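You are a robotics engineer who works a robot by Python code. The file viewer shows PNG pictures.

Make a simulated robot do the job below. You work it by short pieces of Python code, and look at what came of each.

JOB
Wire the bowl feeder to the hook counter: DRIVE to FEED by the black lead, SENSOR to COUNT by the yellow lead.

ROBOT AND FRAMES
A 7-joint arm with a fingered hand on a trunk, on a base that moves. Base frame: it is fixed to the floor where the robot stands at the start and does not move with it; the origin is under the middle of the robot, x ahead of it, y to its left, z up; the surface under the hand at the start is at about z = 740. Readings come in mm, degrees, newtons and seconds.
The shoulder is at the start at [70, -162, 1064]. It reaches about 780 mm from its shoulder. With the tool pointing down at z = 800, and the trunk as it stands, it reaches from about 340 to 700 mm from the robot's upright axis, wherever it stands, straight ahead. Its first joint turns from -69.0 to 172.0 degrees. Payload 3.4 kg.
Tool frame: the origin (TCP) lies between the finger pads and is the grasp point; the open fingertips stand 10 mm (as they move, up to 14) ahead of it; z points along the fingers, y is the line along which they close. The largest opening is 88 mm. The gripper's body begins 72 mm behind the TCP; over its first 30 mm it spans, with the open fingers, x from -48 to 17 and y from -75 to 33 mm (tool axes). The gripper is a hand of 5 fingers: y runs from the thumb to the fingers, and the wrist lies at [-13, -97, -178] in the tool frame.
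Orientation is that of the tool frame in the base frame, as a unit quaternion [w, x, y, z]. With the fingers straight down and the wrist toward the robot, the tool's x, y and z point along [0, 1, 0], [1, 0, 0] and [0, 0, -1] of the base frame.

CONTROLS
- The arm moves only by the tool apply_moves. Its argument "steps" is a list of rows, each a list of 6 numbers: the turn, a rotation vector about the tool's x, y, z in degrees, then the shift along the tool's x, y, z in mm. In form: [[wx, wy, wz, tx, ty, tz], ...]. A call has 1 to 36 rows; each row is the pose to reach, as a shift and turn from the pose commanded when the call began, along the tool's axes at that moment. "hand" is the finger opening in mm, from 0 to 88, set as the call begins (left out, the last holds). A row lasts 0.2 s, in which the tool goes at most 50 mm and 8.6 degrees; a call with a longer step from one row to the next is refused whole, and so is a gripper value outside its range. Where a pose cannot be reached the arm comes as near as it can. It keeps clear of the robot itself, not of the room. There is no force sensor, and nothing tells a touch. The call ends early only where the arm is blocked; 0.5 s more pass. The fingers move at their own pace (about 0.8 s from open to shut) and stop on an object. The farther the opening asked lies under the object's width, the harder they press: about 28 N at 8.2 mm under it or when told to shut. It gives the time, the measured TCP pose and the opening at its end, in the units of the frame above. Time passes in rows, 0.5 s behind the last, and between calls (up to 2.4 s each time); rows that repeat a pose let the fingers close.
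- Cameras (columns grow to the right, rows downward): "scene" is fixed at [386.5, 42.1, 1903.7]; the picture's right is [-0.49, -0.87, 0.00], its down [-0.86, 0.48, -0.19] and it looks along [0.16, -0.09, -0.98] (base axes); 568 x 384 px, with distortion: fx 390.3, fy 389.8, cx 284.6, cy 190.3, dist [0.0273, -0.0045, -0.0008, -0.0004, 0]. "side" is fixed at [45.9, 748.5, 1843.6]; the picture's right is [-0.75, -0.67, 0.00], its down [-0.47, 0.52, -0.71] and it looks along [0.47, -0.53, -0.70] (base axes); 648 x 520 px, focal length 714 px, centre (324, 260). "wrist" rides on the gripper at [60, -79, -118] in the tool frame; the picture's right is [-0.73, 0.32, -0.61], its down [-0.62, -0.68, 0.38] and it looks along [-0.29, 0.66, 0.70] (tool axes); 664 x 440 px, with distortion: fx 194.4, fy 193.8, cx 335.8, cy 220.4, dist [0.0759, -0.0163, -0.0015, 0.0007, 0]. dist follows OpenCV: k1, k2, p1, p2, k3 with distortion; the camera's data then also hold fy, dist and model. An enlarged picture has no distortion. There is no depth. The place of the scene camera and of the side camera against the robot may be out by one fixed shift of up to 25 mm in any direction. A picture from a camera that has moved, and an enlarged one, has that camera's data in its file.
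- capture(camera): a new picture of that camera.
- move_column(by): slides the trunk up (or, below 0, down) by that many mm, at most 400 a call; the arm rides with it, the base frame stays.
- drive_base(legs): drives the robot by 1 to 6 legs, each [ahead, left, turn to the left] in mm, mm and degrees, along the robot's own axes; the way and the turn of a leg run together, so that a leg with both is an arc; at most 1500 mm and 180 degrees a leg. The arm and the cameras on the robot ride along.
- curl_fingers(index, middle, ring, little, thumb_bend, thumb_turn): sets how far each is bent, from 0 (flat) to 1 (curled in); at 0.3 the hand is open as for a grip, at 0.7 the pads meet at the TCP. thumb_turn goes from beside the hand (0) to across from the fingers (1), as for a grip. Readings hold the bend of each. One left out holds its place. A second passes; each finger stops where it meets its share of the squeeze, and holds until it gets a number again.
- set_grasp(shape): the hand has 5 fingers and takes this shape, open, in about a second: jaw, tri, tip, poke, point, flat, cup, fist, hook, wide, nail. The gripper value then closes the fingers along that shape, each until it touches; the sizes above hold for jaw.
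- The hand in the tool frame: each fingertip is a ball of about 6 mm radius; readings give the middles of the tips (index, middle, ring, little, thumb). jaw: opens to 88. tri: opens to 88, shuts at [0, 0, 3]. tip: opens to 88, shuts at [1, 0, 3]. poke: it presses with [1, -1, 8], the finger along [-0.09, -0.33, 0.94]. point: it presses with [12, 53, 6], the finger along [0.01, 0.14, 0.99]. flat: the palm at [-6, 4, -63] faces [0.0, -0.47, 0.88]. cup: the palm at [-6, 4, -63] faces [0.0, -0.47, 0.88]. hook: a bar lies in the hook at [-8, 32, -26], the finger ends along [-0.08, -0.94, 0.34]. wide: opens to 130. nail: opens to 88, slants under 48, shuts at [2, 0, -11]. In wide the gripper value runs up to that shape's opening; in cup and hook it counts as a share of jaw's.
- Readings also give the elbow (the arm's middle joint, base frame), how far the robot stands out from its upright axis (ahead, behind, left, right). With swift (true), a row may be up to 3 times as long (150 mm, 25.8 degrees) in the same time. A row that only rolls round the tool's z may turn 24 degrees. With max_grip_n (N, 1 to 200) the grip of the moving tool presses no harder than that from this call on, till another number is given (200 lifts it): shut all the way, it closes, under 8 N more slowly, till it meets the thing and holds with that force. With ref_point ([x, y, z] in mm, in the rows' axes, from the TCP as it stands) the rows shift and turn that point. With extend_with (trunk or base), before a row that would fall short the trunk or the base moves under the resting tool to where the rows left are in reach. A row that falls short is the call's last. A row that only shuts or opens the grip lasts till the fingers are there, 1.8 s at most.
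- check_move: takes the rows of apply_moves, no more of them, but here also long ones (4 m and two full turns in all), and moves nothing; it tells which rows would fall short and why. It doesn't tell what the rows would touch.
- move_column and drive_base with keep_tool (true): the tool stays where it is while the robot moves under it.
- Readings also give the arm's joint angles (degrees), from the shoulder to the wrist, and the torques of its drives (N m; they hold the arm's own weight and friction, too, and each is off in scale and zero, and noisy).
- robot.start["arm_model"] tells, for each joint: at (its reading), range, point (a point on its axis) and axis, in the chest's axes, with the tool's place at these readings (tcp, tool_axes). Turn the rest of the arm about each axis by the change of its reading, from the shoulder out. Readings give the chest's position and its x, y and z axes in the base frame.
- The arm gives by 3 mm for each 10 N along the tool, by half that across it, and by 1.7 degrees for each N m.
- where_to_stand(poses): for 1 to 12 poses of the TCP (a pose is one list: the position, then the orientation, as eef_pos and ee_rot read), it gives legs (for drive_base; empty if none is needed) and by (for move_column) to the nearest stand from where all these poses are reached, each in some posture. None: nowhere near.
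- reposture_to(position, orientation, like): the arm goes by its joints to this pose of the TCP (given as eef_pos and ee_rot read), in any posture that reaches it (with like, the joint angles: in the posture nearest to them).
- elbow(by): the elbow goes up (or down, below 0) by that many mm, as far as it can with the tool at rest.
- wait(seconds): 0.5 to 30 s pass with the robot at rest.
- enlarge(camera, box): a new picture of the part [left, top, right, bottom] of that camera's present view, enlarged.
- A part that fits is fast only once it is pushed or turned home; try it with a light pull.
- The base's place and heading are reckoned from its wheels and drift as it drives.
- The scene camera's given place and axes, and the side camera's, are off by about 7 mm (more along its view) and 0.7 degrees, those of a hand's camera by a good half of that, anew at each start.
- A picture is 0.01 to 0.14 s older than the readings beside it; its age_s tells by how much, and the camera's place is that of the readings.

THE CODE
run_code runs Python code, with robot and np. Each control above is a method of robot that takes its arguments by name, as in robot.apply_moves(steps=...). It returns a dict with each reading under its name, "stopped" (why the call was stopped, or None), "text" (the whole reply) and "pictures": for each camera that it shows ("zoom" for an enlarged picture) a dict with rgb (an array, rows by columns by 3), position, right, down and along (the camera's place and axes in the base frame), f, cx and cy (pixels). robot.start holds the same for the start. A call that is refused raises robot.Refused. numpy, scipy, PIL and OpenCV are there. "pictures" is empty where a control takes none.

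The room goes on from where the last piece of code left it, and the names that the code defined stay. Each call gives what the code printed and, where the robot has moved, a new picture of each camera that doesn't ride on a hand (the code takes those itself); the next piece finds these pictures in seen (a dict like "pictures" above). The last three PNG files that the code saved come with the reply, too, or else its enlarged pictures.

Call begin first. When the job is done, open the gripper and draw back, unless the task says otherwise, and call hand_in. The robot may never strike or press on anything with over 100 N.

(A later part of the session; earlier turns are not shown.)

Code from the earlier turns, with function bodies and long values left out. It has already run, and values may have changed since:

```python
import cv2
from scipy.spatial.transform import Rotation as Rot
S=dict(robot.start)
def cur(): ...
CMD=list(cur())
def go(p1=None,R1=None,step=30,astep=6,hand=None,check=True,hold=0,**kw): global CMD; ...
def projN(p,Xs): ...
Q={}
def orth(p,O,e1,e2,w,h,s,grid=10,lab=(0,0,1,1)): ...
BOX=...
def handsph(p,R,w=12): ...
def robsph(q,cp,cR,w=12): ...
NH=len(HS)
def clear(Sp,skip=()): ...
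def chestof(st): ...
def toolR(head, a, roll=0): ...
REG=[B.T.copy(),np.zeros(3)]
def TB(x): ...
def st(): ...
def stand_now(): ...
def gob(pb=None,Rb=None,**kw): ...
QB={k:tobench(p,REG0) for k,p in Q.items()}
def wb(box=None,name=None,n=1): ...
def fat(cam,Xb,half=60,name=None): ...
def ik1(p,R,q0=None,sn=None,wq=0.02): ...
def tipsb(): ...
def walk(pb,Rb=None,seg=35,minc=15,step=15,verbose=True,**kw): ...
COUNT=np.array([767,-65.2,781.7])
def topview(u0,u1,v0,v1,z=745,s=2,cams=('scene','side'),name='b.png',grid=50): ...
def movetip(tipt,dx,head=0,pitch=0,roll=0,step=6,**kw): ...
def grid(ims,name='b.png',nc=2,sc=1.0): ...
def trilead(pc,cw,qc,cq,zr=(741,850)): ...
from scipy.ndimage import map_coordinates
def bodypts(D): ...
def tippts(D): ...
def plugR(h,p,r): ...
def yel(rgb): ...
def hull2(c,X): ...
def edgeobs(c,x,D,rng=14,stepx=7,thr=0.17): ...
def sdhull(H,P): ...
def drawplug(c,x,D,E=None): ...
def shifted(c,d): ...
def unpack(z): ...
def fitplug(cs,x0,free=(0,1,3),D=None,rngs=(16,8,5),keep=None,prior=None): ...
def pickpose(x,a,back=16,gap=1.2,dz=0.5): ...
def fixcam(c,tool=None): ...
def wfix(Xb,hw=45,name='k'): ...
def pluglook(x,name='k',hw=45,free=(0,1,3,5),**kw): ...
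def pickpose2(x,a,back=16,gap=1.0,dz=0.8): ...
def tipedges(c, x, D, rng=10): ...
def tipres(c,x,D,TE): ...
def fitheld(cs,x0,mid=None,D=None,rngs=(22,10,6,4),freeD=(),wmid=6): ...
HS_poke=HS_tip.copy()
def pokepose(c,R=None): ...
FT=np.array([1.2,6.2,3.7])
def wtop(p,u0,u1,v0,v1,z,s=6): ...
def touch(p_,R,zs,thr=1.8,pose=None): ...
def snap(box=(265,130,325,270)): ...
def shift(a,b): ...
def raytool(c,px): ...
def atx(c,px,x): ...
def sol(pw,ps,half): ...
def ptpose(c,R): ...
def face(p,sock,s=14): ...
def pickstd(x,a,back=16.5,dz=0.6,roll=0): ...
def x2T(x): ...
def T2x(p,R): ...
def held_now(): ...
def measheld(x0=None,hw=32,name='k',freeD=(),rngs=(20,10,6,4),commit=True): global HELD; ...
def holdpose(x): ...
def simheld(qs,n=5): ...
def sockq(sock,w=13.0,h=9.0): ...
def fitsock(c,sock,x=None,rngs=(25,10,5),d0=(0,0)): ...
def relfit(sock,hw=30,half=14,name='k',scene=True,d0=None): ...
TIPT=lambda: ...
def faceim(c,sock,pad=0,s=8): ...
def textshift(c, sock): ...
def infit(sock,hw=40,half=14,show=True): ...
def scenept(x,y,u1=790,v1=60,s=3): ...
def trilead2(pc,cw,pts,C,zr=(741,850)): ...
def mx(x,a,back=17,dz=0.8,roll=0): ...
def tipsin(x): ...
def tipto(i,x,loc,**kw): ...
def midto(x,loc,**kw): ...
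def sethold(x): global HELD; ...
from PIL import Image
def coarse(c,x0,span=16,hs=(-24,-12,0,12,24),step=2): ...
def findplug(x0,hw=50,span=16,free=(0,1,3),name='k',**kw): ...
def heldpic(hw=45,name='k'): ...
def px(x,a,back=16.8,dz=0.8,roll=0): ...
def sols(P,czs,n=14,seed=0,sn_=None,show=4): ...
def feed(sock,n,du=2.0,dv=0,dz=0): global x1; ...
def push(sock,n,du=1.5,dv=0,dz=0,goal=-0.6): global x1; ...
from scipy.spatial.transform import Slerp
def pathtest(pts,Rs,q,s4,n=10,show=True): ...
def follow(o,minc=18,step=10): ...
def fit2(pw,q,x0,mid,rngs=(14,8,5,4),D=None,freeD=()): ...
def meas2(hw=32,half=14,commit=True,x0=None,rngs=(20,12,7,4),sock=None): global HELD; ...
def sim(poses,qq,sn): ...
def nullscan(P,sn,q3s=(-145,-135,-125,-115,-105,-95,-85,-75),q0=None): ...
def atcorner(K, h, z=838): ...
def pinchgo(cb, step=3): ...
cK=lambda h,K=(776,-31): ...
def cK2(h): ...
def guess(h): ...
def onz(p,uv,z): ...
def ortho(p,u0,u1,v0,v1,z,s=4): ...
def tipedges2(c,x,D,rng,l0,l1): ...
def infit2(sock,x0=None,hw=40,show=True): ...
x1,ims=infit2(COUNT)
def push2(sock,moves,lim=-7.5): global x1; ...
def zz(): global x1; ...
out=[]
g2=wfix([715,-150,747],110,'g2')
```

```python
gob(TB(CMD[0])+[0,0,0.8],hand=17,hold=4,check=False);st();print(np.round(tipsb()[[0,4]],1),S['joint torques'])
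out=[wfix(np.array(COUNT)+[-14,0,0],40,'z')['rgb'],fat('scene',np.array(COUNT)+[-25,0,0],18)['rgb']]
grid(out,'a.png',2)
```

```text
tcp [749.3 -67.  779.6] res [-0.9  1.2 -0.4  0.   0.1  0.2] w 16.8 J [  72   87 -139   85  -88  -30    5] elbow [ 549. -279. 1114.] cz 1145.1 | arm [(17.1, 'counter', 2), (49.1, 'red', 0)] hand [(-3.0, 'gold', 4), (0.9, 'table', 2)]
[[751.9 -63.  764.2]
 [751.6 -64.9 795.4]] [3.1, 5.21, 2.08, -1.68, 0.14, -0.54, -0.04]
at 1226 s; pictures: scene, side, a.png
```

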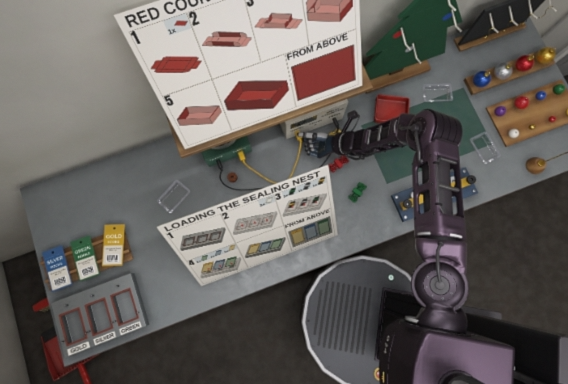

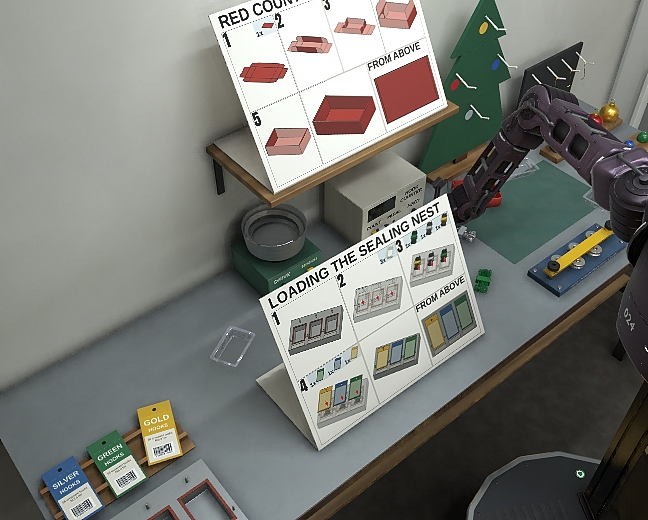

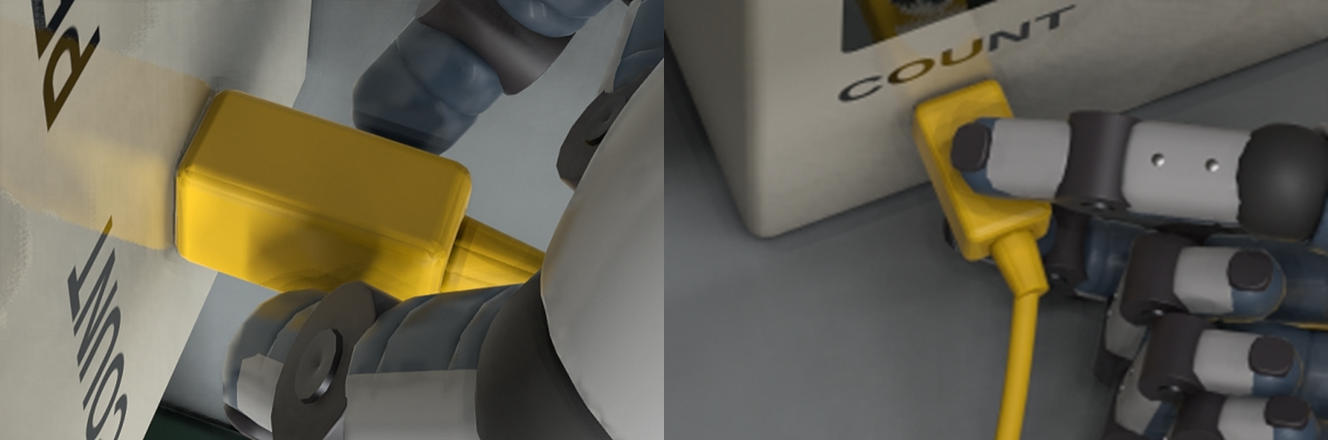

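```python
p0=TB(CMD[0])
gob(p0+[-4,-1,2.5],step=2);gob(p0+[-17,-11,3],step=3);gob(p0+[-20,-19,6],step=3);st();print(np.round(tipsb()[[0,4]],1))
out=[fat('scene',np.array(COUNT)+[-25,-5,0],18)['rgb']]
gob(p0+[-20,-23,25],step=4);gob(p0+[-20,-25,70],step=8);st()
p=wb(None,'w',1);Image.fromarray(QB['w']['rgb']).save('c.png');grid(out,'a.png',1)
```

```text
tcp [729.2 -86.8 786.4] res [-1.1  0.4  0.4  0.1  0.1  0.1] w 16.8 J [  72   92 -138   90  -88  -30    1] elbow [ 538. -301. 1121.] cz 1145.1 | arm [(37.1, 'counter', 2), (54.8, 'red', 0)] hand [(0.9, 'gold', 3), (6.7, 'table', 2)]
[[731.8 -82.8 771.1]
 [731.5 -84.7 802.2]]
tcp [731.3 -92.8 850.4] res [1.  0.1 0.4 0.  0.1 0.2] w 16.8 J [  71  104 -123   99  -99  -15    5] elbow [ 505. -348. 1153.] cz 1150.7 | arm [(67.7, 'counter', 2), (76.8, 'tree', 2)] hand [(29.2, 'counter', 17), (63.5, 'gold', 2)]
at 1233 s; pictures: scene, side, c.png, a.png
```

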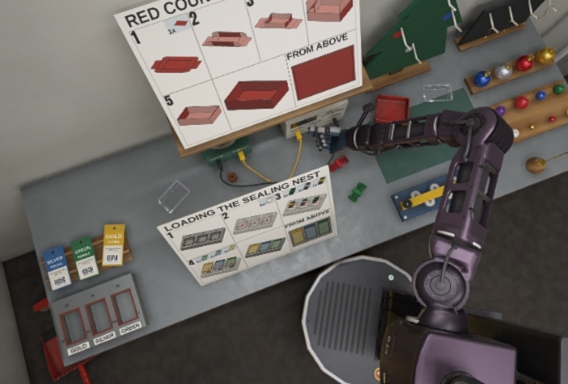

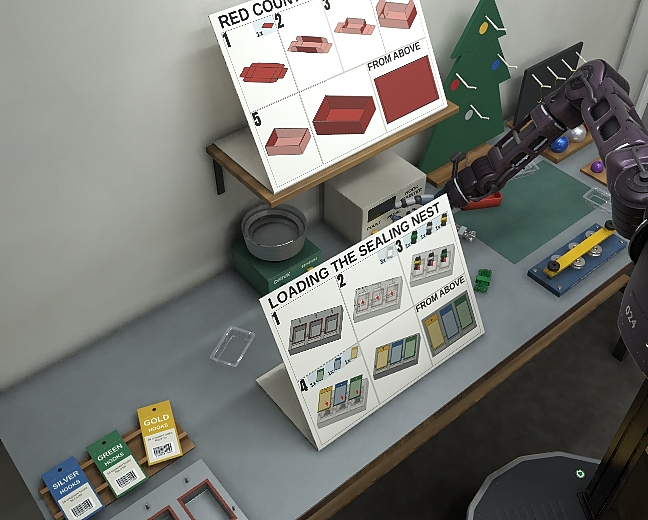

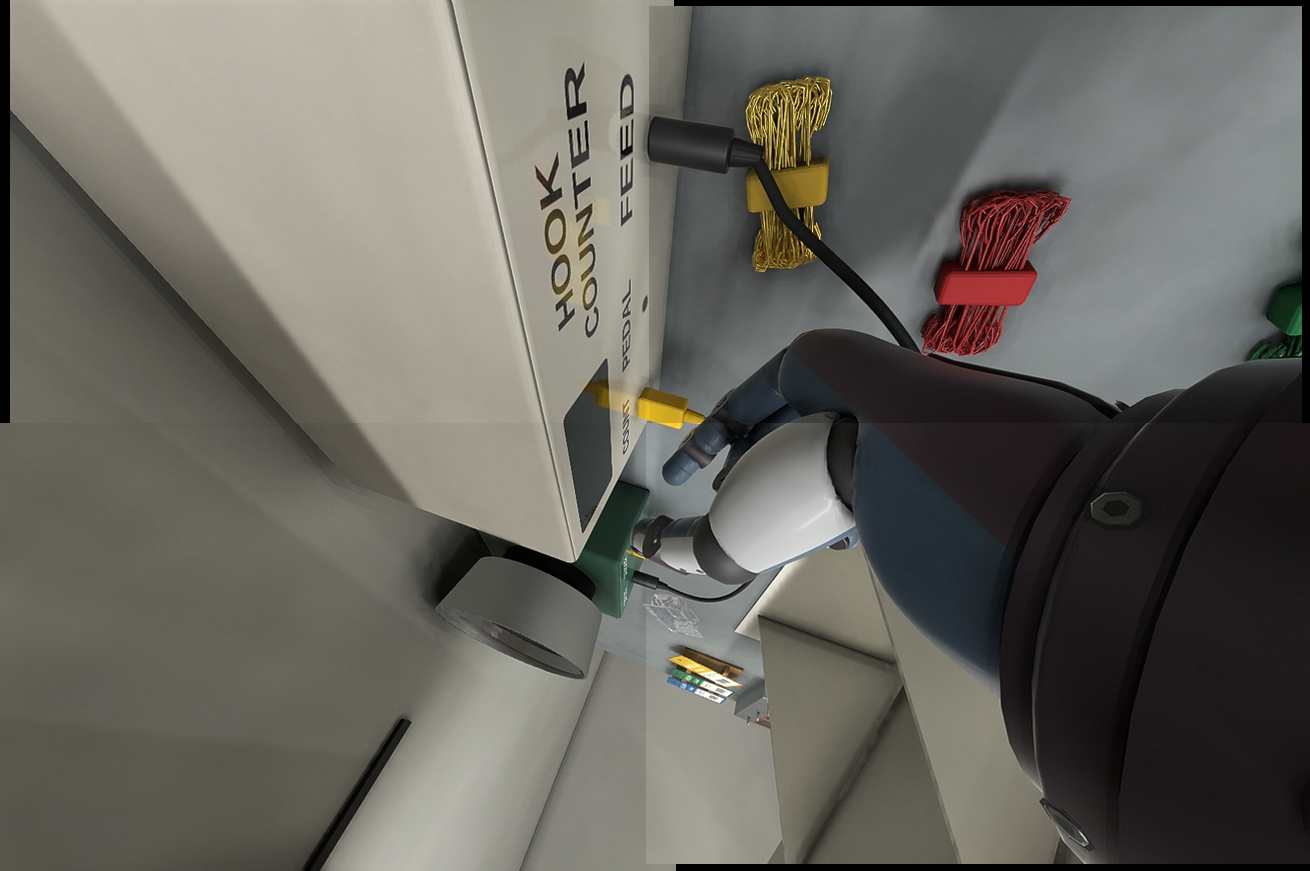

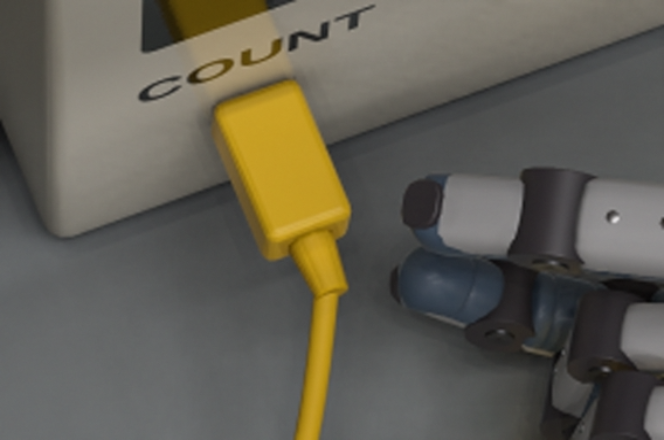

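```python
print(list(Q.keys()));print(list(QB.keys()))
s0=dict(robot.start['pictures']['scene']);print({k:v for k,v in s0.items() if k!='rgb'})
a=ortho(QB['w'],600,770,-280,-50,746,4)
b=orth(Q['scene0'],[770,-50,746],[0,-1,0],[-1,0,0],230,170,4,10)
Image.fromarray(np.hstack([a,b])).save('a.png')
```

```text
['s_black', 's_yellow', 't_yellow', 't_black', 't_feeder', 't_counter', 'scene0', 'side0', 's_dev', 'c0', 'c0z', 'c0y', 'c1', 'm1', 'mscene', 'mside', 'm2', 'm3', 'm4', 'm5', 'm6', 'm7', 'm8', 'tmp', 'm9', 'topscene', 'topside']
['s_black', 's_yellow', 't_yellow', 't_black', 't_feeder', 't_counter', 'scene0', 'side0', 's_dev', 'c0', 'c0z', 'c0y', 'c1', 'm1', 'mscene', 'mside', 'm2', 'm3', 'm4', 'm5', 'm6', 'm7', 'm8', 'tmp', 'm9', 'L1', 'b1', 'b2', 'b3', 'b4', 'b5', 'h1', 'h1t', 'h1s', 'k', 'kt', 'L2', 'topscene', 'topside', 'pt', 'L3', 'g0', 't0', 't1', 't2', 't3', 't4', 't5', 'd1', 'L4', 't6', 'reg', 'z1', 'z2', 'w', 'y1', 'y2', 'c2', 'ya', 'yas', 'ya2', 'g1', 'g2', 'hj', 'hjs', 'sC', 'sS', 'k2', 'ks', 'z', 'zs']
{'position': array([ 386.5,   42.1, 1903.7]), 'right': array([-0.49, -0.87,  0.  ]), 'down': array([-0.86,  0.48, -0.19]), 'along': array([ 0.16, -0.09, -0.98]), 'f': 390.3, 'cx': 284.6, 'cy': 190.3, 'fy': 389.8, 'dist': array([ 0.03, -0.  , -0.  , -0.  ,  0.  ]), 'model': 'radial', 'age_s': 0.108, 'cam': 'scene'}
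at 1233 s; pictures: a.png
```

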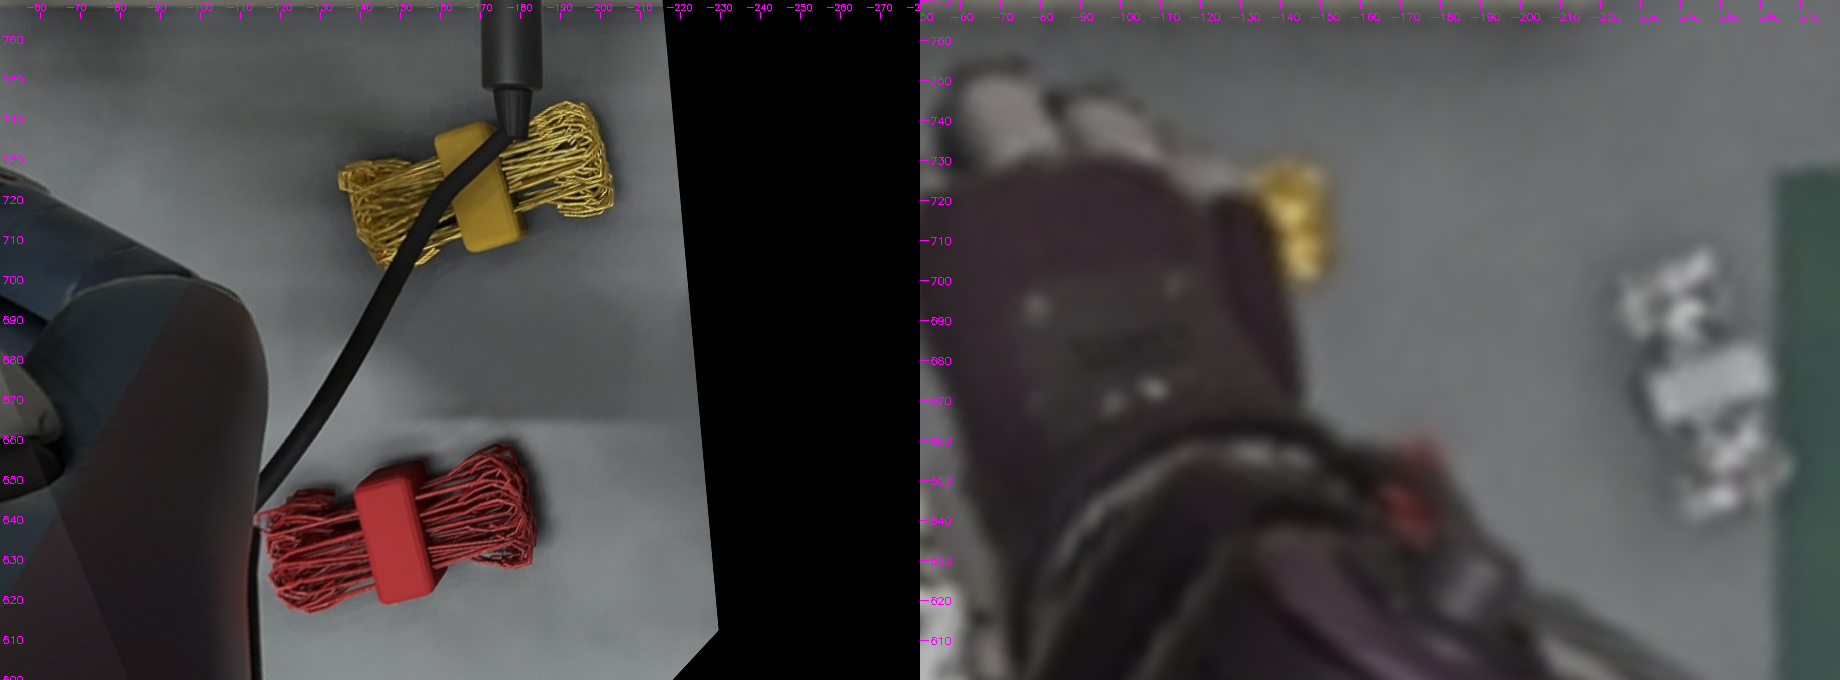

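```python
ims=[]
for k in ('t_counter','s_dev','c0','c1','m1','mscene','m2','m3','m4','L1'):
    try:
        im=ortho(QB[k],600,770,-230,-50,746,2.4);cv2.putText(im,k,(150,395),0,.7,(0,255,0),2);ims.append(im)
    except Exception as e: print(k,e)
Image.fromarray(np.vstack([np.hstack(ims[:4]),np.hstack(ims[4:8])])).save('a.png')
```

```text
at 1233 s; pictures: a.png
```

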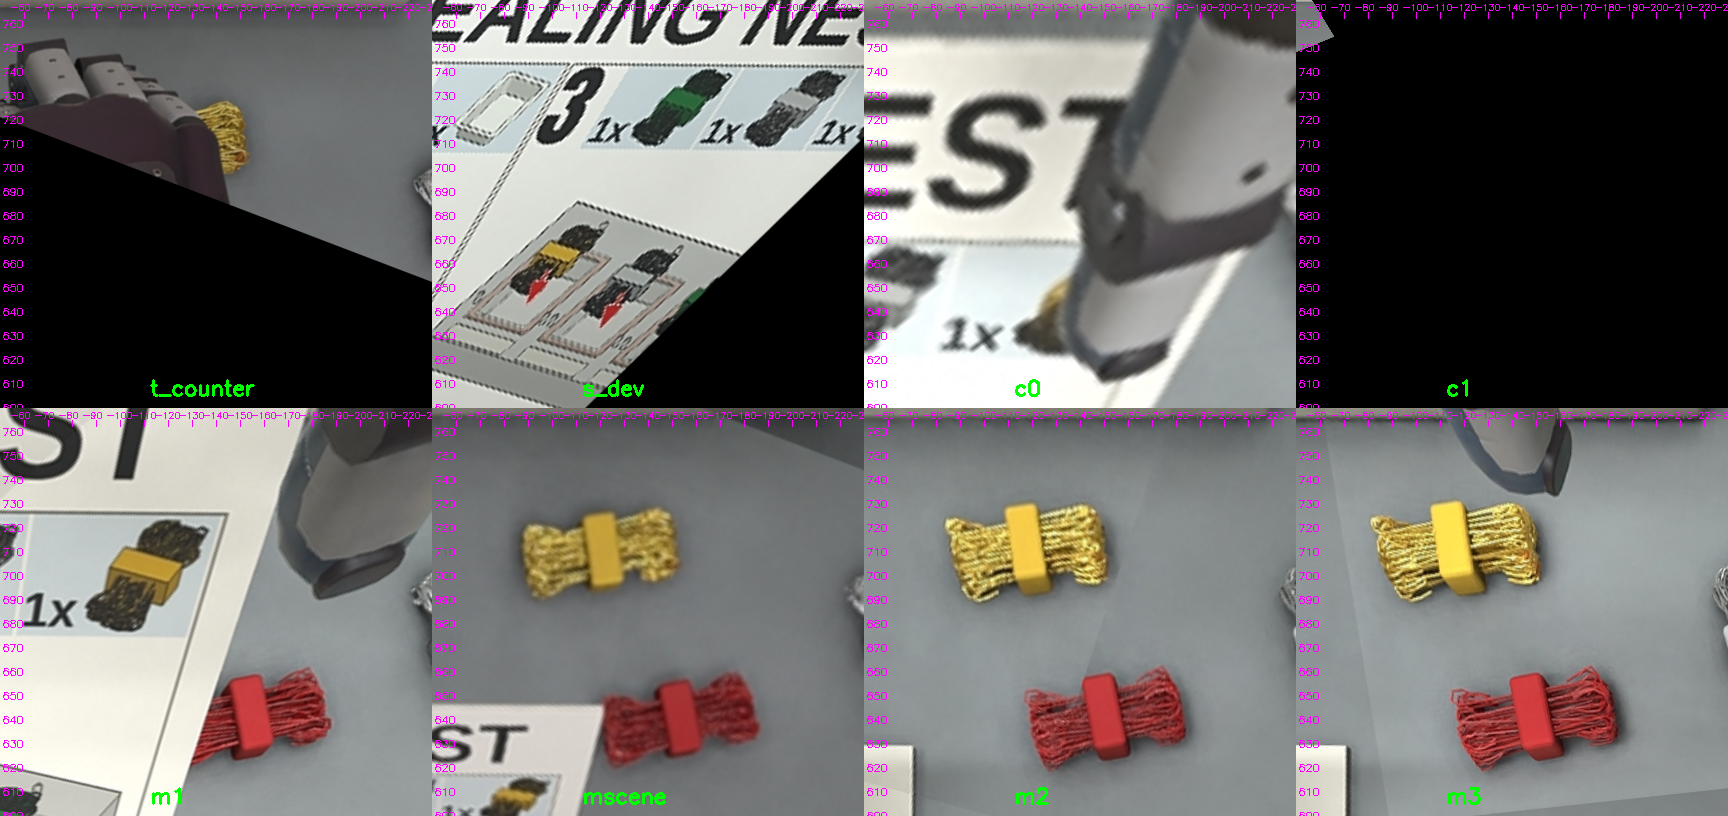

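```python
print(np.round(HS_poke,0)); print(FT)
topview(600,800,-260,-20,775,3,cams=('scene',))
```

```text
[[   1.    6.    4.    6.]
 [   2.   14.   -9.    7.]
 [   5.   23.  -28.    7.]
 [   8.   25.  -48.    7.]
 [  12.   25.  -69.    8.]
 [  -8.   29.  -23.    8.]
 [  -7.   28.  -45.    8.]
 [  -7.   26.  -62.    9.]
 [ -22.   24.  -29.    8.]
 [ -20.   18.  -50.    8.]
 [ -19.   20.  -70.    9.]
 [ -35.   11.  -37.    7.]
 [ -34.   12.  -55.    8.]
 [ -36.   14.  -73.   11.]
 [  -7.    1.  -27.    7.]
 [ -22.   -4.  -31.    7.]
 [ -32.   -5.  -38.    7.]
 [   9.    2.  -31.    6.]
 [   5.  -14.  -41.    8.]
 [   0.  -29.  -42.   10.]
 [   0.  -25.  -62.   14.]
 [   0.  -10.  -88.   20.]
 [ -28.  -10.  -88.   20.]
 [   0.  -36. -100.   22.]
 [ -26.  -36. -100.   22.]
 [ -13.  -56. -123.   39.]
 [ -13.  -72. -145.   40.]
 [  64.  -87. -126.   20.]
 [  35.  -75. -135.   10.]
 [  60. -103. -150.    8.]]
[1.2 6.2 3.7]
at 1233 s; pictures: b.png
```

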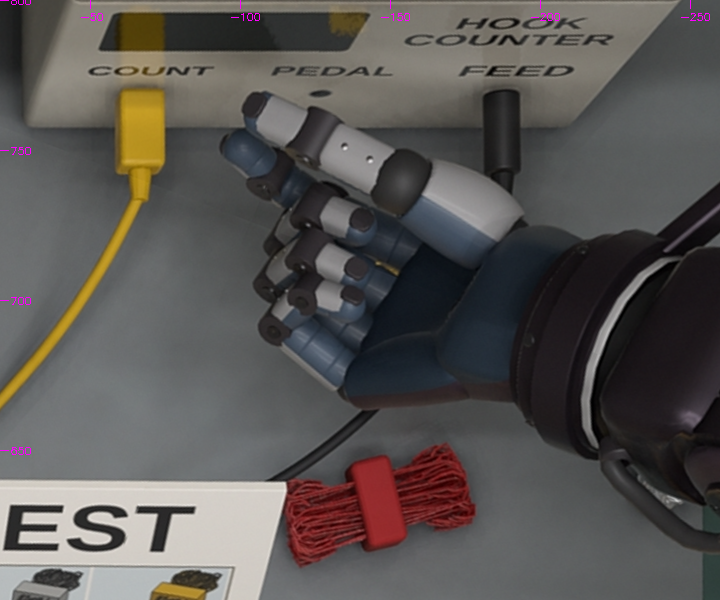

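```python
def poly(pts,n=8):
    pts=np.array(pts,float);return np.vstack([np.linspace(a,b,n) for a,b in zip(pts[:-1],pts[1:])])
LB=poly([(767,-185,782),(732,-185,782),(716,-172,782),(702,-160,780),(676,-140,774),(650,-116,765),(640,-80,755)])
LY=poly([(767,-65,782),(731,-65,782),(710,-53,782),(680,-30,778),(650,5,770)])
def leadclear(H):
    return [round(float((np.linalg.norm(H[:,None,:3]-L[None],axis=2)-H[:,3:4]-4).min()),1) for L in(LB,LY)]
T0=np.array([718,-146,757.]);T1=np.array([706,-97,757.])
res=[]
for head in range(-90,91,15):
  for a in(-15,0,15,30):
    for roll in(-30,-15,0,15,30):
        R=toolR(head,a,roll);cs=[];ls=[]
        for T in(T0,T1):
            H=np.c_[T-R@FT+HS_poke[:,:3]@R.T,HS_poke[:,3]];cs.append(clear(H,('gold','table','red'))[0]);ls.append(leadclear(H))
        m=min(min(c[0] for c in cs)-8,np.min(ls));res.append((m,head,a,roll,min(cs),np.min(ls,0)))
res.sort(key=lambda t:-t[0])
sn=stand_now()
for r in res[:14]:
    R=toolR(*r[1:4]);print(r)
for r in res[:60]:
    R=toolR(*r[1:4]);qa,ta=ik1(T0-R@FT,R,wq=.01);qb,tb_=ik1(T1-R@FT,R,q0=qa,wq=.01)
    ca=min(clear(robsph(q_,*chestof(sn))[0][NH-5:])[0] for q_ in(qa,qb))
    print(r[:4],np.round(qa).astype(int),np.round(qb).astype(int),ta.split('err')[1][:5],ca)
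```

```text
g', 29), array([-0.5, 22.5]))
(-1.0, 45, -15, 0, (7.0, 'counter', 4), array([ 1.9, 13.2]))
(np.float64(-1.2), -30, 0, 30, (27.9, 'counter', 27), array([-1.2, 31.8]))
(np.float64(-1.2), 75, 0, 0, (20.0, 'counter', 4), array([-1.2, 23.3]))
(np.float64(-1.3), -30, -15, 30, (8.2, 'counter', 25), array([-1.3, 30.9]))
(np.float64(-1.5), -45, -15, 30, (10.1, 'counter', 27), array([-1.5, 33.3]))
(np.float64(6.1), 75, -15, 0) [   7   83  -45   96 -143   71  -78] [  12   75  -41   96 -145   81  -82]  1.5  (-3.0, 'sign', 7)
(np.float64(6.0), 45, -15, -15) [  83   67 -137   83 -120   81  -44] [  88   56 -147   80 -109   79  -41]  3.5  (-14.9, 'sign', 10)
(2.3000000000000007, 90, -15, 0) [ -35   82   -4  100 -151   63  -88] [ -11   75  -18  100 -153   73  -94]  0.8  (-1.5, 'sign', 5)
(2.0999999999999996, 60, -15, 0) [  55   81  -95   90 -131   75  -68] [  55   75  -92   89 -130   81  -67]  1.6  (-3.1, 'sign', 8)
(np.float64(0.6), 30, -15, -15) [  84   60 -143   71 -102   81  -43] [  86   51 -147   68  -94   81  -41]  1.0  (-3.6, 'sign', 10)
(np.float64(0.0), 45, 0, -15) [  72   77 -122   95 -139   81  -31] [  82   69 -133   93 -132   81  -28]  4.0  (-25.9, 'sign', 9)
(np.float64(0.0), 90, 0, 0) [  86   96 -133  101 -156   43  -70] [  49   90  -96  103 -155   49  -65]  0.2  (12.9, 'sign', 5)
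(-0.09999999999999964, 60, -15, -15) [  76   74 -128   93 -138   81  -48] [  84   65 -137   91 -130   81  -45]  4.3  (-27.3, 'sign', 10)
(np.float64(-0.5), 60, 0, -15) [  47   83  -97  101 -156   77  -38] [  58   77 -106  101 -152   81  -38]  2.7  (-19.7, 'sign', 7)
(-1.0, 45, -15, 0) [  85   75 -131   83 -115   74  -58] [  90   66 -139   81 -107   73  -54]  0.9  (3.8, 'sign', 9)
(np.float64(-1.2), -30, 0, 30) [ -23   77    1   80 -100   72  -11] [  2  79 -27  82 -99  72  -3]  0.5  (28.1, 'counter', 2)
(np.float64(-1.2), 75, 0, 0) [  71   92 -119  101 -150   53  -58] [ -24   74   -5  102 -152   69  -75]  0.3  (-1.3, 'sign', 5)
(np.float64(-1.3), -30, -15, 30) [ -9  74  -7  65 -91  81 -35] [  5  74 -21  69 -91  81 -27]  1.5  (11.1, 'counter', 0)
(np.float64(-1.5), -45, -15, 30) [-15  74  -1  67 -89  79 -20] [ -1  74 -15  71 -89  78 -12]  1.4  (11.4, 'counter', 2)
(np.float64(-1.7), 30, 0, -15) [  82   69 -135   86 -121   81  -25] [  89   57 -147   82 -109   78  -22]  3.5  (-15.6, 'sign', 10)
(np.float64(-1.9), -30, 15, 30) [  25   88  -64   89 -106   60   17] [  19   81  -50   90 -111   70   21]  0.1  (21.1, 'sign', 7)
(np.float64(-2.0), 15, 0, 30) [ -28   75    8   80 -106   71  -56] [  -7   78  -16   83 -106   70  -47]  0.5  (28.4, 'counter', 2)
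(np.float64(-2.6), 90, 0, -15) [  84   92 -134  104 -164   54  -59] [  84   85 -135  106 -164   61  -53]  8.4  (-7.8, 'sign', 5)
(np.float64(-3.0), 15, 0, -15) [  84   62 -141   75 -103   81  -23] [  87   53 -147   71  -94   80  -22]  0.9  (-5.1, 'sign', 10)
(np.float64(-3.1), -15, 15, 30) [  76   90 -118   92 -108   54    5] [  -5   80  -24   93 -116   69    6]  0.1  (24.1, 'sign', 6)
(np.float64(-3.2), -15, -15, 30) [ -3  75 -15  64 -92  81 -48] [ 12  75 -29  68 -92  81 -41]  1.5  (8.0, 'counter', 0)
(np.float64(-3.3), -15, 0, 30) [ -26   77    4   80 -102   72  -26] [  -1   79  -24   83 -101   71  -18]  0.5  (28.1, 'counter', 2)
(np.float64(-3.4), -45, 30, 30) [  51   81  -90   88 -113   72   49] [  40   74  -71   87 -117   81   50]  1.2  (2.2, 'sign', 8)
(np.float64(-3.5), 45, 0, 0) [  42   84  -83   94 -133   72  -46] [  31   78  -65   94 -135   81  -47]  1.5  (-0.9, 'sign', 7)
(np.float64(-3.7), 30, 15, 15) [  74   91 -118   97 -128   55  -25] [ -15   78  -15   98 -133   70  -31]  0.1  (11.2, 'sign', 5)
(-4.1, 90, -15, 15) [  56   88  -97   90 -124   54 -104] [   2   77  -28   91 -131   70 -109]  0.1  (20.9, 'sign', 7)
(-4.1, 90, 0, 15) [  75   94 -119   91 -119   38 -102] [  69   89 -110   93 -123   43  -94]  0.1  (37.7, 'sign', 5)
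(np.float64(-4.2), 45, 15, 15) [  70   94 -116   97 -132   46  -38] [ -30   72    5   99 -139   68  -51]  0.0  (16.3, 'sign', 5)
(np.float64(-4.2), 60, 0, 0) [ -27   82  -10   99 -144   68  -59] [  -2   77  -28   99 -146   77  -61]  0.9  (-1.0, 'sign', 6)
(np.float64(-4.3), -45, 0, 30) [-21  77  -1  79 -98  73   3] [  4  78 -28  82 -98  72  11]  0.5  (28.0, 'counter', 2)
(np.float64(-4.3), 90, 15, 0) [ 104  107 -147   98 -160   28  -70] [  92   96 -140  102 -164   34  -54]  1.3  (38.7, 'sign', 4)
(np.float64(-4.5), -60, -15, 30) [-21  73   5  69 -87  76  -5] [ -7  74  -9  74 -87  74   3]  1.3  (11.2, 'counter', 2)
(-4.5, 15, -15, -15) [  83   55 -147   59  -85   81  -44] [  83   50 -147   58  -81   81  -42]  1.4  (3.3, 'counter', 2)
(np.float64(-4.7), 60, 15, 15) [  67   96 -114   96 -133   37  -52] [  85   91 -129   99 -135   44  -47]  0.0  (30.4, 'sign', 5)
(np.float64(-4.7), 90, 15, 15) [  60   97 -110   89 -111   17 -101] [  62   93 -109   93 -124   25  -86]  0.1  (41.9, 'counter', 0)
(np.float64(-4.8), -15, 30, 30) [ -29   80   -7   99 -132   68   25] [  -1   77  -29   99 -133   75   27]  0.9  (-0.9, 'sign', 6)
(np.float64(-4.9), -60, 15, 30) [  17   81  -48   82 -102   72   39] [ 57  78 -90  82 -98  70  45]  0.4  (24.7, 'sign', 8)
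(np.float64(-4.9), 0, 0, 30) [ -28   76    6   80 -104   71  -41] [  -4   79  -20   83 -103   71  -32]  0.5  (28.2, 'counter', 2)
(np.float64(-5.0), -90, 15, 30) [ 20  76 -43  72 -98  79  59] [ 40  73 -64  73 -96  79  66]  1.2  (21.9, 'counter', 0)
(np.float64(-5.0), -75, 0, 30) [-15  76  -4  77 -96  74  31] [  7  77 -28  80 -96  73  39]  0.8  (30.9, 'counter', 0)
(np.float64(-5.1), -15, 30, 15) [  49   81  -90   92 -124   77   24] [  55   75  -93   91 -122   81   26]  2.1  (-7.6, 'sign', 8)
(np.float64(-5.1), 0, 15, 30) [  74   92 -117   93 -110   49   -9] [ -21   77   -5   95 -120   68  -10]  0.1  (26.3, 'sign', 5)
(np.float64(-5.2), 30, 0, 30) [ -28   74    9   79 -108   70  -72] [  -9   77  -12   83 -108   70  -63]  0.6  (26.1, 'counter', 0)
(np.float64(-5.3), -60, 30, 15) [  72   67 -116   64  -88   81   42] [  85   57 -140   62  -73   75   43]  1.7  (20.3, 'sign', 11)
(np.float64(-5.4), 0, 15, 0) [  81   74 -127   85 -112   77   -3] [  90   64 -142   82 -102   74    1]  1.4  (-2.8, 'sign', 9)
(np.float64(-5.5), -75, 30, 30) [ 60  74 -96  72 -98  78  63] [  87   63 -136   70  -80   68   67]  0.9  (19.4, 'sign', 10)
(np.float64(-5.5), -15, 15, 0) [  85   69 -135   75  -97   77    2] [  89   59 -143   73  -88   76    4]  1.0  (10.8, 'sign', 10)
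(-5.5, 75, 0, 15) [  73   92 -116   91 -121   45  -86] [ -22   72    1   93 -132   67  -94]  0.0  (30.9, 'sign', 5)
(np.float64(-5.6), 0, 30, 0) [  68   76 -117   92 -129   81   16] [  79   67 -128   90 -121   81   19]  3.6  (-22.5, 'sign', 10)
(np.float64(-5.6), 60, 15, 0) [  82   93 -133  103 -158   53  -31] [ -32   76   -4  105 -158   65  -46]  0.2  (-1.9, 'sign', 5)
(np.float64(-5.8), -75, -15, 30) [-26  72  10  72 -86  73  10] [-13  74  -4  76 -87  71  18]  1.2  (12.0, 'counter', 2)
(np.float64(-5.8), -15, 30, 0) [  78   69 -128   82 -112   81   21] [  88   56 -146   79  -98   76   24]  2.5  (-11.0, 'sign', 10)
(np.float64(-5.9), 0, 0, 15) [  20   81  -50   79 -107   78  -31] [  54   77  -85   79 -103   78  -24]  0.8  (18.9, 'counter', 2)
(np.float64(-6.0), -90, -15, 30) [  90   91 -133   76  -58   48   18] [-17  72   1  79 -89  68  34]  2.1  (15.3, 'shelf', 8)
(-6.0, 75, 0, -15) [  80   86 -136  104 -164   68  -40] [  65   82 -117  106 -164   72  -41]  1.8  (-21.2, 'sign', 5)
(np.float64(-6.1), 15, 0, 15) [  16   83  -48   83 -110   73  -41] [  60   79  -95   83 -106   73  -34]  0.6  (19.3, 'counter', 2)
(np.float64(-6.1), 90, 30, 15) [  65   97 -123   84 -150   -4  -53] [  71   95 -125   91 -150    5  -53]  0.0  (43.7, 'counter', 0)
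(np.float64(-6.2), -30, 15, 15) [  57   79  -94   79 -102   76   11] [  88   70 -133   79  -90   70   17]  0.6  (19.0, 'sign', 9)
(np.float64(-6.2), 60, 15, -15) [  84   83 -143  105 -164   70  -18] [  79   79 -136  106 -164   74  -16]  2.8  (-23.3, 'sign', 5)
(np.float64(-6.2), 75, 15, 15) [  63   97 -112   93 -128   26  -70] [  65   93 -110   97 -133   34  -63]  0.0  (48.7, 'sign', 5)
at 1233 s; pictures: none, as the robot has not moved
```

```python
BOX['gold']=([703,-203,741],[745,-135,749])
FP=np.array([[u,-185,782] for u in np.linspace(767,745,6)])
def lc2(H):
    return [round(float((np.linalg.norm(H[:,None,:3]-LB[None],axis=2)-H[:,3:4]-3.5).min()),1),round(float((np.linalg.norm(H[:,None,:3]-FP[None],axis=2)-H[:,3:4]-8).min()),1)]
T0=np.array([731.5,-214,749.5]);T1=np.array([720,-166,749.5]);res=[]
for w in(12,40,60,88):
  H0=handsph(np.zeros(3),np.eye(3),w)
  # denser fingers
  for head in range(-30,61,15):
    for a in(0,15,30,45):
      for roll in(30,45,60,70):
        R=toolR(head,a,roll);cs=[];ls=[]
        for t in np.linspace(0,1,4):
            T=T0+(T1-T0)*t;H=handsph(T-R@H0[0,:3],R,w);cs.append(clear(H[1:],('gold',))[0]);ls.append(min(lc2(H)))
        m=min(min(c[0] for c in cs)-3,np.min(ls));res.append((round(float(m),1),w,head,a,roll,min(cs),float(np.min(ls))))
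res.sort(key=lambda t:-t[0])
for r in res[:25]:
    R=toolR(*r[2:5]);H0=handsph(np.zeros(3),np.eye(3),r[1]);qa,ta=ik1(T0-R@H0[0,:3],R,wq=.03);qb,tb_=ik1(T1-R@H0[0,:3],R,q0=qa,wq=.03)
    ca=min(clear(robsph(q_,*chestof(sn))[0][NH-5:])[0] for q_ in(qa,qb))
    print(r,np.round(qa).astype(int),ta.split('err')[1][:5],ca)
```

```text
(6.0, 88, 45, 45, 30, (9.0, 'table', 0), 7.0) [ 124  136 -140  101 -136   37  -59]  0.2  (85.5, 'silver', 0)
(4.8, 88, 60, 45, 30, (9.0, 'table', 0), 4.8) [  50  103 -121   93  -76  -17  -87]  0.0  (78.0, 'tray', 0)
(4.0, 60, 45, 30, 45, (7.0, 'table', 0), 4.5) [  -4  100  -72   80 -150  -19    9]  0.0  (48.8, 'shelf', 8)
(3.9, 88, 45, 45, 45, (6.9, 'table', 0), 6.6) [  67  106 -128   91 -123   -5  -24]  0.0  (81.6, 'tree', 2)
(3.9, 88, 60, 45, 45, (6.9, 'table', 0), 7.9) [  50  101 -119   81 -143  -23  -10]  0.0  (69.8, 'tree', 2)
(3.8, 88, 30, 45, 45, (6.9, 'table', 0), 3.8) [  87  112 -136   98 -151   15    8]  0.2  (87.3, 'counter', 2)
(3.4, 60, 30, 30, 45, (7.0, 'table', 0), 3.4) [   8  101  -79   87 -143   -7   14]  0.0  (59.3, 'counter', 2)
(3.0, 60, 30, 45, 45, (6.0, 'table', 0), 4.0) [  90  111 -140   95 -151   13    8]  0.4  (78.5, 'counter', 2)
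(3.0, 60, 45, 45, 45, (6.0, 'table', 0), 8.2) [  66  103 -130   87 -121   -9  -24]  0.0  (69.5, 'tray', 0)
(3.0, 60, 60, 45, 45, (6.0, 'table', 0), 8.6) [  53   99 -124   76 -142  -26  -10]  0.0  (60.0, 'tree', 2)
(2.8, 88, 30, 45, 30, (9.0, 'table', 0), 2.8) [ 131  138 -143  105 -153   51  -38]  0.3  (61.0, 'sign', 5)
(2.7, 60, 0, 15, 45, (7.5, 'table', 0), 2.7) [  70  101 -118   86  -84   30  -38]  0.0  (47.3, 'shelf', 7)
(2.6, 60, 60, 45, 30, (5.6, 'silver', 7), 4.4) [  61  102 -130   89  -85  -15  -79]  0.0  (66.0, 'tray', 0)
(2.5, 60, 15, 15, 45, (7.5, 'table', 0), 2.5) [  79  102 -125   82  -74   32  -65]  0.0  (43.9, 'counter', 0)
(2.3, 88, 30, 30, 60, (5.3, 'table', 0), 2.8) [  13   99  -87   77 -150  -29   27]  0.5  (26.1, 'tree', 2)
(2.3, 88, 45, 30, 60, (5.3, 'table', 0), 2.6) [ -24   98  -57   66 -151  -44   19]  1.1  (21.3, 'tree', 2)
(2.1, 88, 60, 30, 45, (8.0, 'table', 0), 2.1) [ -19  101  -61   76 -150  -30   -1]  0.0  (37.1, 'shelf', 8)
(1.8, 60, -15, 15, 45, (7.5, 'table', 0), 1.8) [  67  100 -115   88  -95   32  -12]  0.0  (46.0, 'shelf', 7)
(1.7, 88, 45, 30, 45, (8.0, 'table', 0), 1.7) [   0  102  -74   84 -150  -17    9]  0.0  (48.8, 'shelf', 8)
(1.6, 88, 15, 30, 60, (5.3, 'table', 0), 1.6) [  29  102  -98   86 -143  -15   29]  0.2  (37.1, 'tree', 2)
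(1.5, 88, 15, 45, 60, (4.5, 'silver', 1), 3.0) [  39  102 -108   96  -56  -16  -50]  0.0  (71.9, 'tree', 2)
(1.5, 88, 30, 45, 60, (4.5, 'table', 0), 5.7) [  54  103 -121   88 -123  -16    0]  0.0  (54.6, 'tree', 2)
(1.5, 88, 45, 45, 60, (4.5, 'table', 0), 7.0) [  48  100 -120   77 -144  -30   13]  0.2  (37.3, 'tree', 2)
(1.5, 88, 60, 45, 60, (4.5, 'table', 0), 6.8) [  33   94 -110   64 -150  -47   11]  0.7  (21.8, 'tree', 2)
(1.4, 60, 0, 0, 60, (4.4, 'table', 0), 2.9) [ -53  101  -32   64 -154  -43   49]  2.4  (7.8, 'tree', 4)
at 1233 s; pictures: none, as the robot has not moved
```

```python
RB=toolR(45,45,45);wB=70;H0=handsph(np.zeros(3),np.eye(3),wB);IT=H0[0,:3]
pA=np.array([722,-228,815.])-RB@IT;print(pA,TB(CMD[0]))
p0=TB(CMD[0]);R0=REG[0]@CMD[1];sl=Slerp([0,1],Rot.from_matrix([R0,RB]))
path=[(p0+[-15,-40,8],R0)]+[(p0+[-15,-40,8]+(pA-p0-[-15,-40,8])*t,sl(t).as_matrix()) for t in (.25,.5,.75,1)]
qs=sim(path,np.array(S['joint angles']),stand_now())
for P in path: walk(*P,step=12)
go(hand=wB,hold=4);st();print(np.round(tipsb(),1), np.round((tipsb()-TB(cur()[0]))@RB,1))
topview(600,800,-280,-20,775,3,cams=('scene',))
p=wb(None,'w',1);Image.fromarray(QB['w']['rgb']).save('c.png')
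```

```text
[ 701.06 -210.06  845.49] [730.31 -93.06 849.98]
[ 715. -133.  858.] [  63  109 -121  100 -110  -21   15] e0.0 hand [(43.4, 'counter', 17), (71.8, 'gold', 2)] arm [(74.0, 'tree', 2), (94.4, 'counter', 2)]
[ 712. -152.  855.] [  56  110 -116   98 -120  -19   14] e0.0 hand [(46.3, 'counter', 0), (70.6, 'gold', 5)] arm [(67.2, 'tree', 2), (86.1, 'shelf', 2)]
[ 708. -172.  852.] [  50  111 -112   97 -128  -17   10] e0.0 hand [(48.7, 'counter', 0), (70.7, 'gold', 5)] arm [(65.8, 'tree', 2), (70.6, 'shelf', 2)]
[ 705. -191.  849.] [  47  112 -109   97 -135  -13    4] e0.0 hand [(47.7, 'counter', 2), (73.4, 'silver', 5)] arm [(56.9, 'shelf', 2), (70.1, 'tree', 2)]
[ 701. -210.  845.] [  46  114 -108   98 -141   -8   -3] e0.0 hand [(49.7, 'counter', 1), (70.4, 'tree', 4)] arm [(47.2, 'shelf', 2), (78.7, 'sign2', 2)]
tcp [ 714.8 -131.8  857.4] res [-0.3  1.3 -0.6  0.2  0.1  0.1] w 16.8 J [  64  109 -121  101 -108  -20   13] elbow [ 488. -364. 1171.] cz 1150.7 | arm [(76.2, 'tree', 2), (94.9, 'counter', 2)] hand [(45.6, 'counter', 17), (70.6, 'gold', 2)]
tcp [ 712.8 -152.   854.6] res [ 1.1  0.2 -0.2 -0.3 -0.2 -0.3] w 16.8 J [  58  111 -116  100 -118  -17   11] elbow [ 487. -364. 1185.] cz 1150.7 | arm [(69.5, 'tree', 2), (84.6, 'shelf', 2)] hand [(47.1, 'counter', 0), (71.2, 'gold', 5)]
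tcp [ 707.3 -170.9  851.5] res [-0.8  0.7 -0.2 -0.   0.3  0. ] w 16.8 J [  50  112 -112   99 -127  -16    8] elbow [ 487. -361. 1199.] cz 1150.7 | arm [(67.9, 'tree', 2), (69.7, 'shelf', 2)] hand [(50.6, 'counter', 0), (71.0, 'gold', 5)]
tcp [ 704.6 -190.6  849.1] res [-0.   0.3  0.5 -0.   0.  -0. ] w 16.8 J [  47  113 -109   99 -132  -12    1] elbow [ 484. -362. 1209.] cz 1150.7 | arm [(56.6, 'shelf', 2), (72.5, 'tree', 2)] hand [(49.4, 'counter', 2), (73.1, 'silver', 5)]
tcp [ 700.9 -209.4  846.4] res [-0.1  0.7  0.9 -0.2 -0.1  0.2] w 16.8 J [  46  115 -108  100 -138   -7   -7] elbow [ 479. -364. 1216.] cz 1150.7 | arm [(46.5, 'shelf', 2), (78.1, 'sign2', 2)] hand [(50.6, 'counter', 1), (72.5, 'tree', 4)]
tcp [ 701.  -209.1  846.1] res [ 0.1  0.8  0.4 -0.2 -0.1  0.1] w 67.9 J [  46  115 -108  100 -138   -7   -7] elbow [ 479. -364. 1216.] cz 1150.7 | arm [(46.5, 'shelf', 2), (78.0, 'sign2', 2)] hand [(40.3, 'counter', 0), (62.6, 'silver', 0)]
[[ 721.4 -226.5  815.6]
 [ 687.7 -242.5  866.1]
 [ 673.1 -249.4  862.7]
 [ 664.8 -254.5  862.2]
 [ 681.1 -187.2  873.9]] [[ -0.4  40.5   3.4]
 [ -6.2  -4.1 -40.4]
 [-21.4  -5.5 -46.7]
 [-29.5  -6.8 -52.1]
 [  0.1 -40.5   1.9]]
at 1240 s; pictures: scene, side, b.png, c.png
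```

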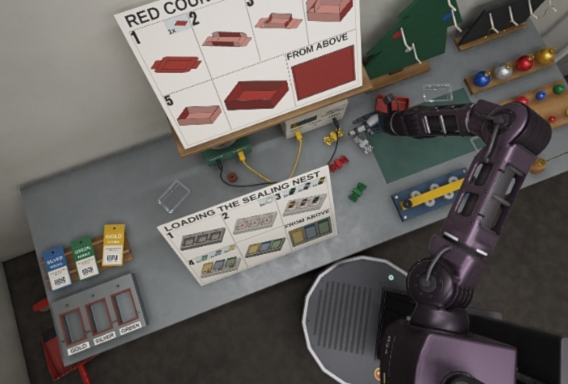

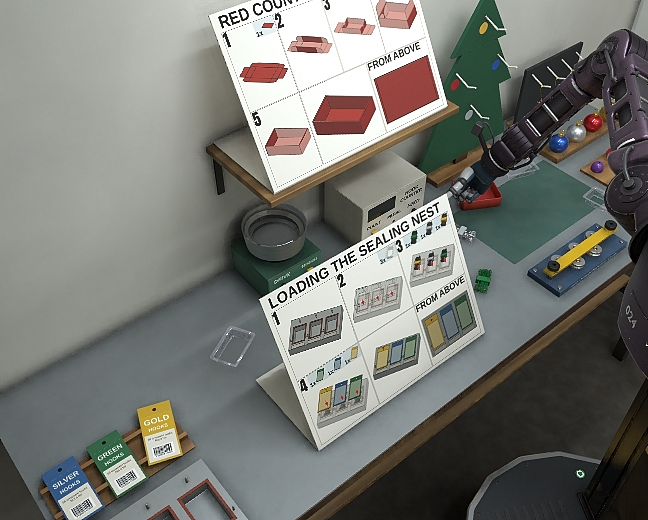

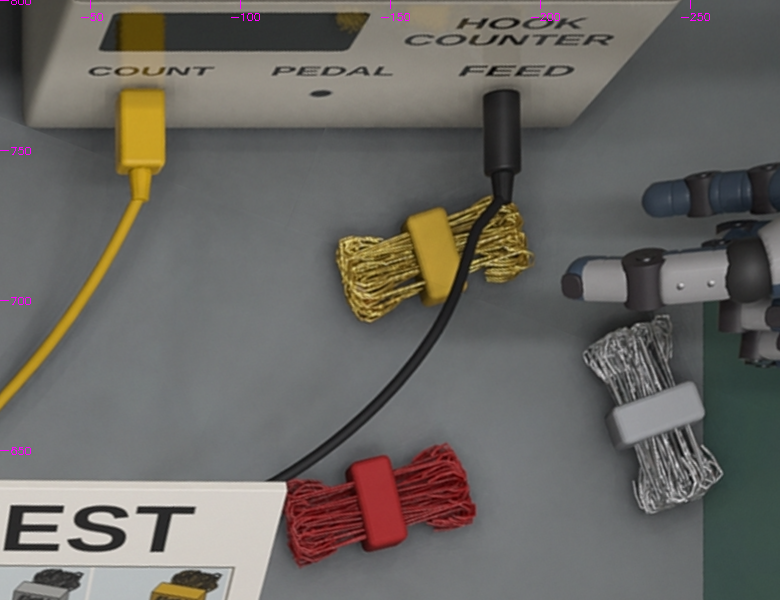

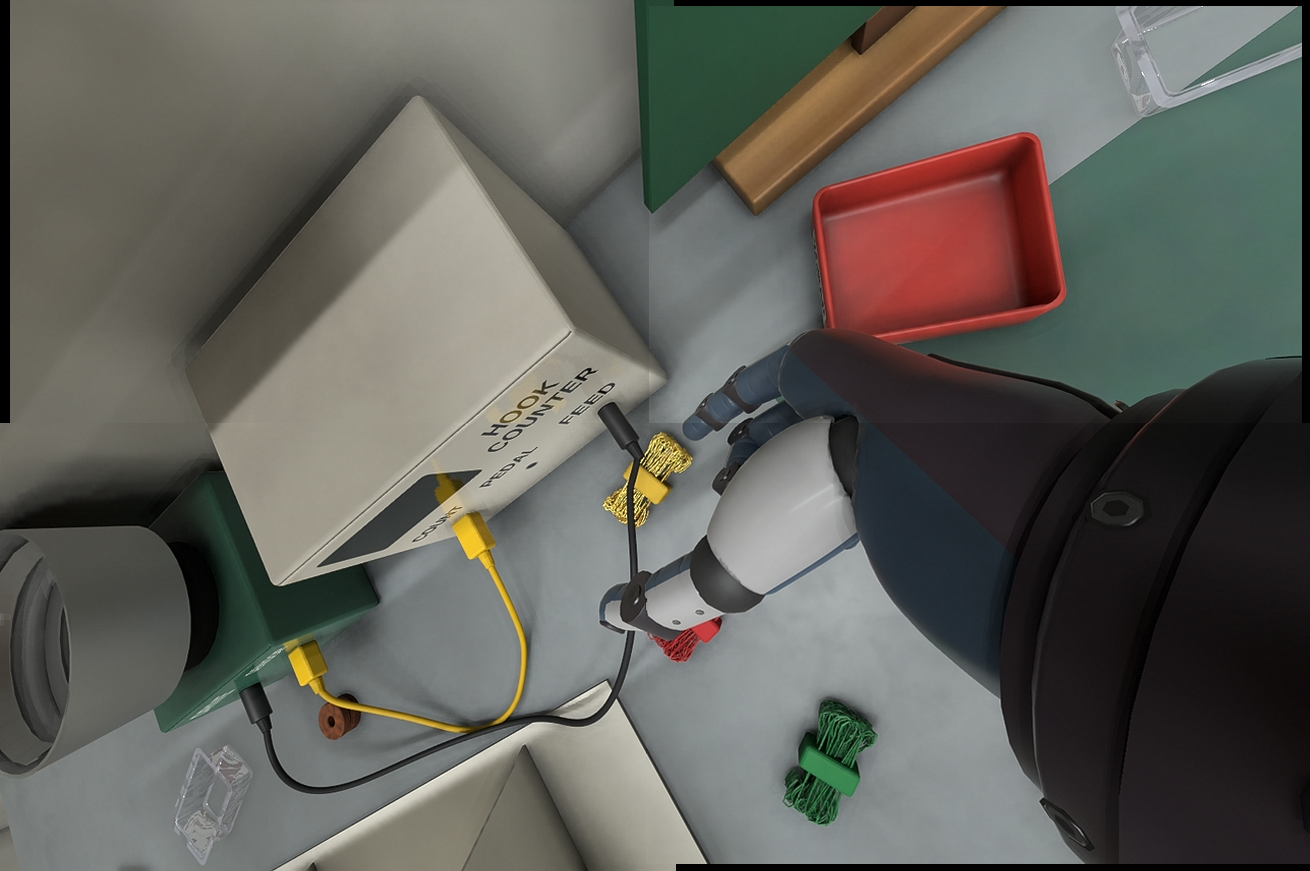

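```python
pw_=QB['w'];ps_=QB['topscene'];g=cv2.GaussianBlur(ps_['rgb'].astype(np.float32).sum(2),(0,0),2)
L=[]
for uv in((639,455),(632,485),(631,515),(633,550),(632,645),(622,685)):
    zs=np.arange(745,815,1.);X=np.array([onz(pw_,uv,z) for z in zs]);px_=projN(ps_,X)[0];val=map_coordinates(g,px_[:,::-1].T,order=1,cval=999);j=val.argmin();print(uv,np.round(X[j]),int(val[j]));L.append(X[j])
a=ortho(pw_,660,770,-250,-110,746,5);b=ortho(ps_,660,770,-250,-110,746,5)
Image.fromarray(np.hstack([a,b])).save('a.png')
```

```text
(639, 455) [ 735. -185.  777.] 87
(632, 485) [ 722. -177.  790.] 89
(631, 515) [ 708. -170.  797.] 88
(633, 550) [ 693. -164.  803.] 92
(632, 645) [ 654. -133.  797.] 136
(622, 685) [ 638. -113.  792.] 140
at 1240 s; pictures: a.png
```

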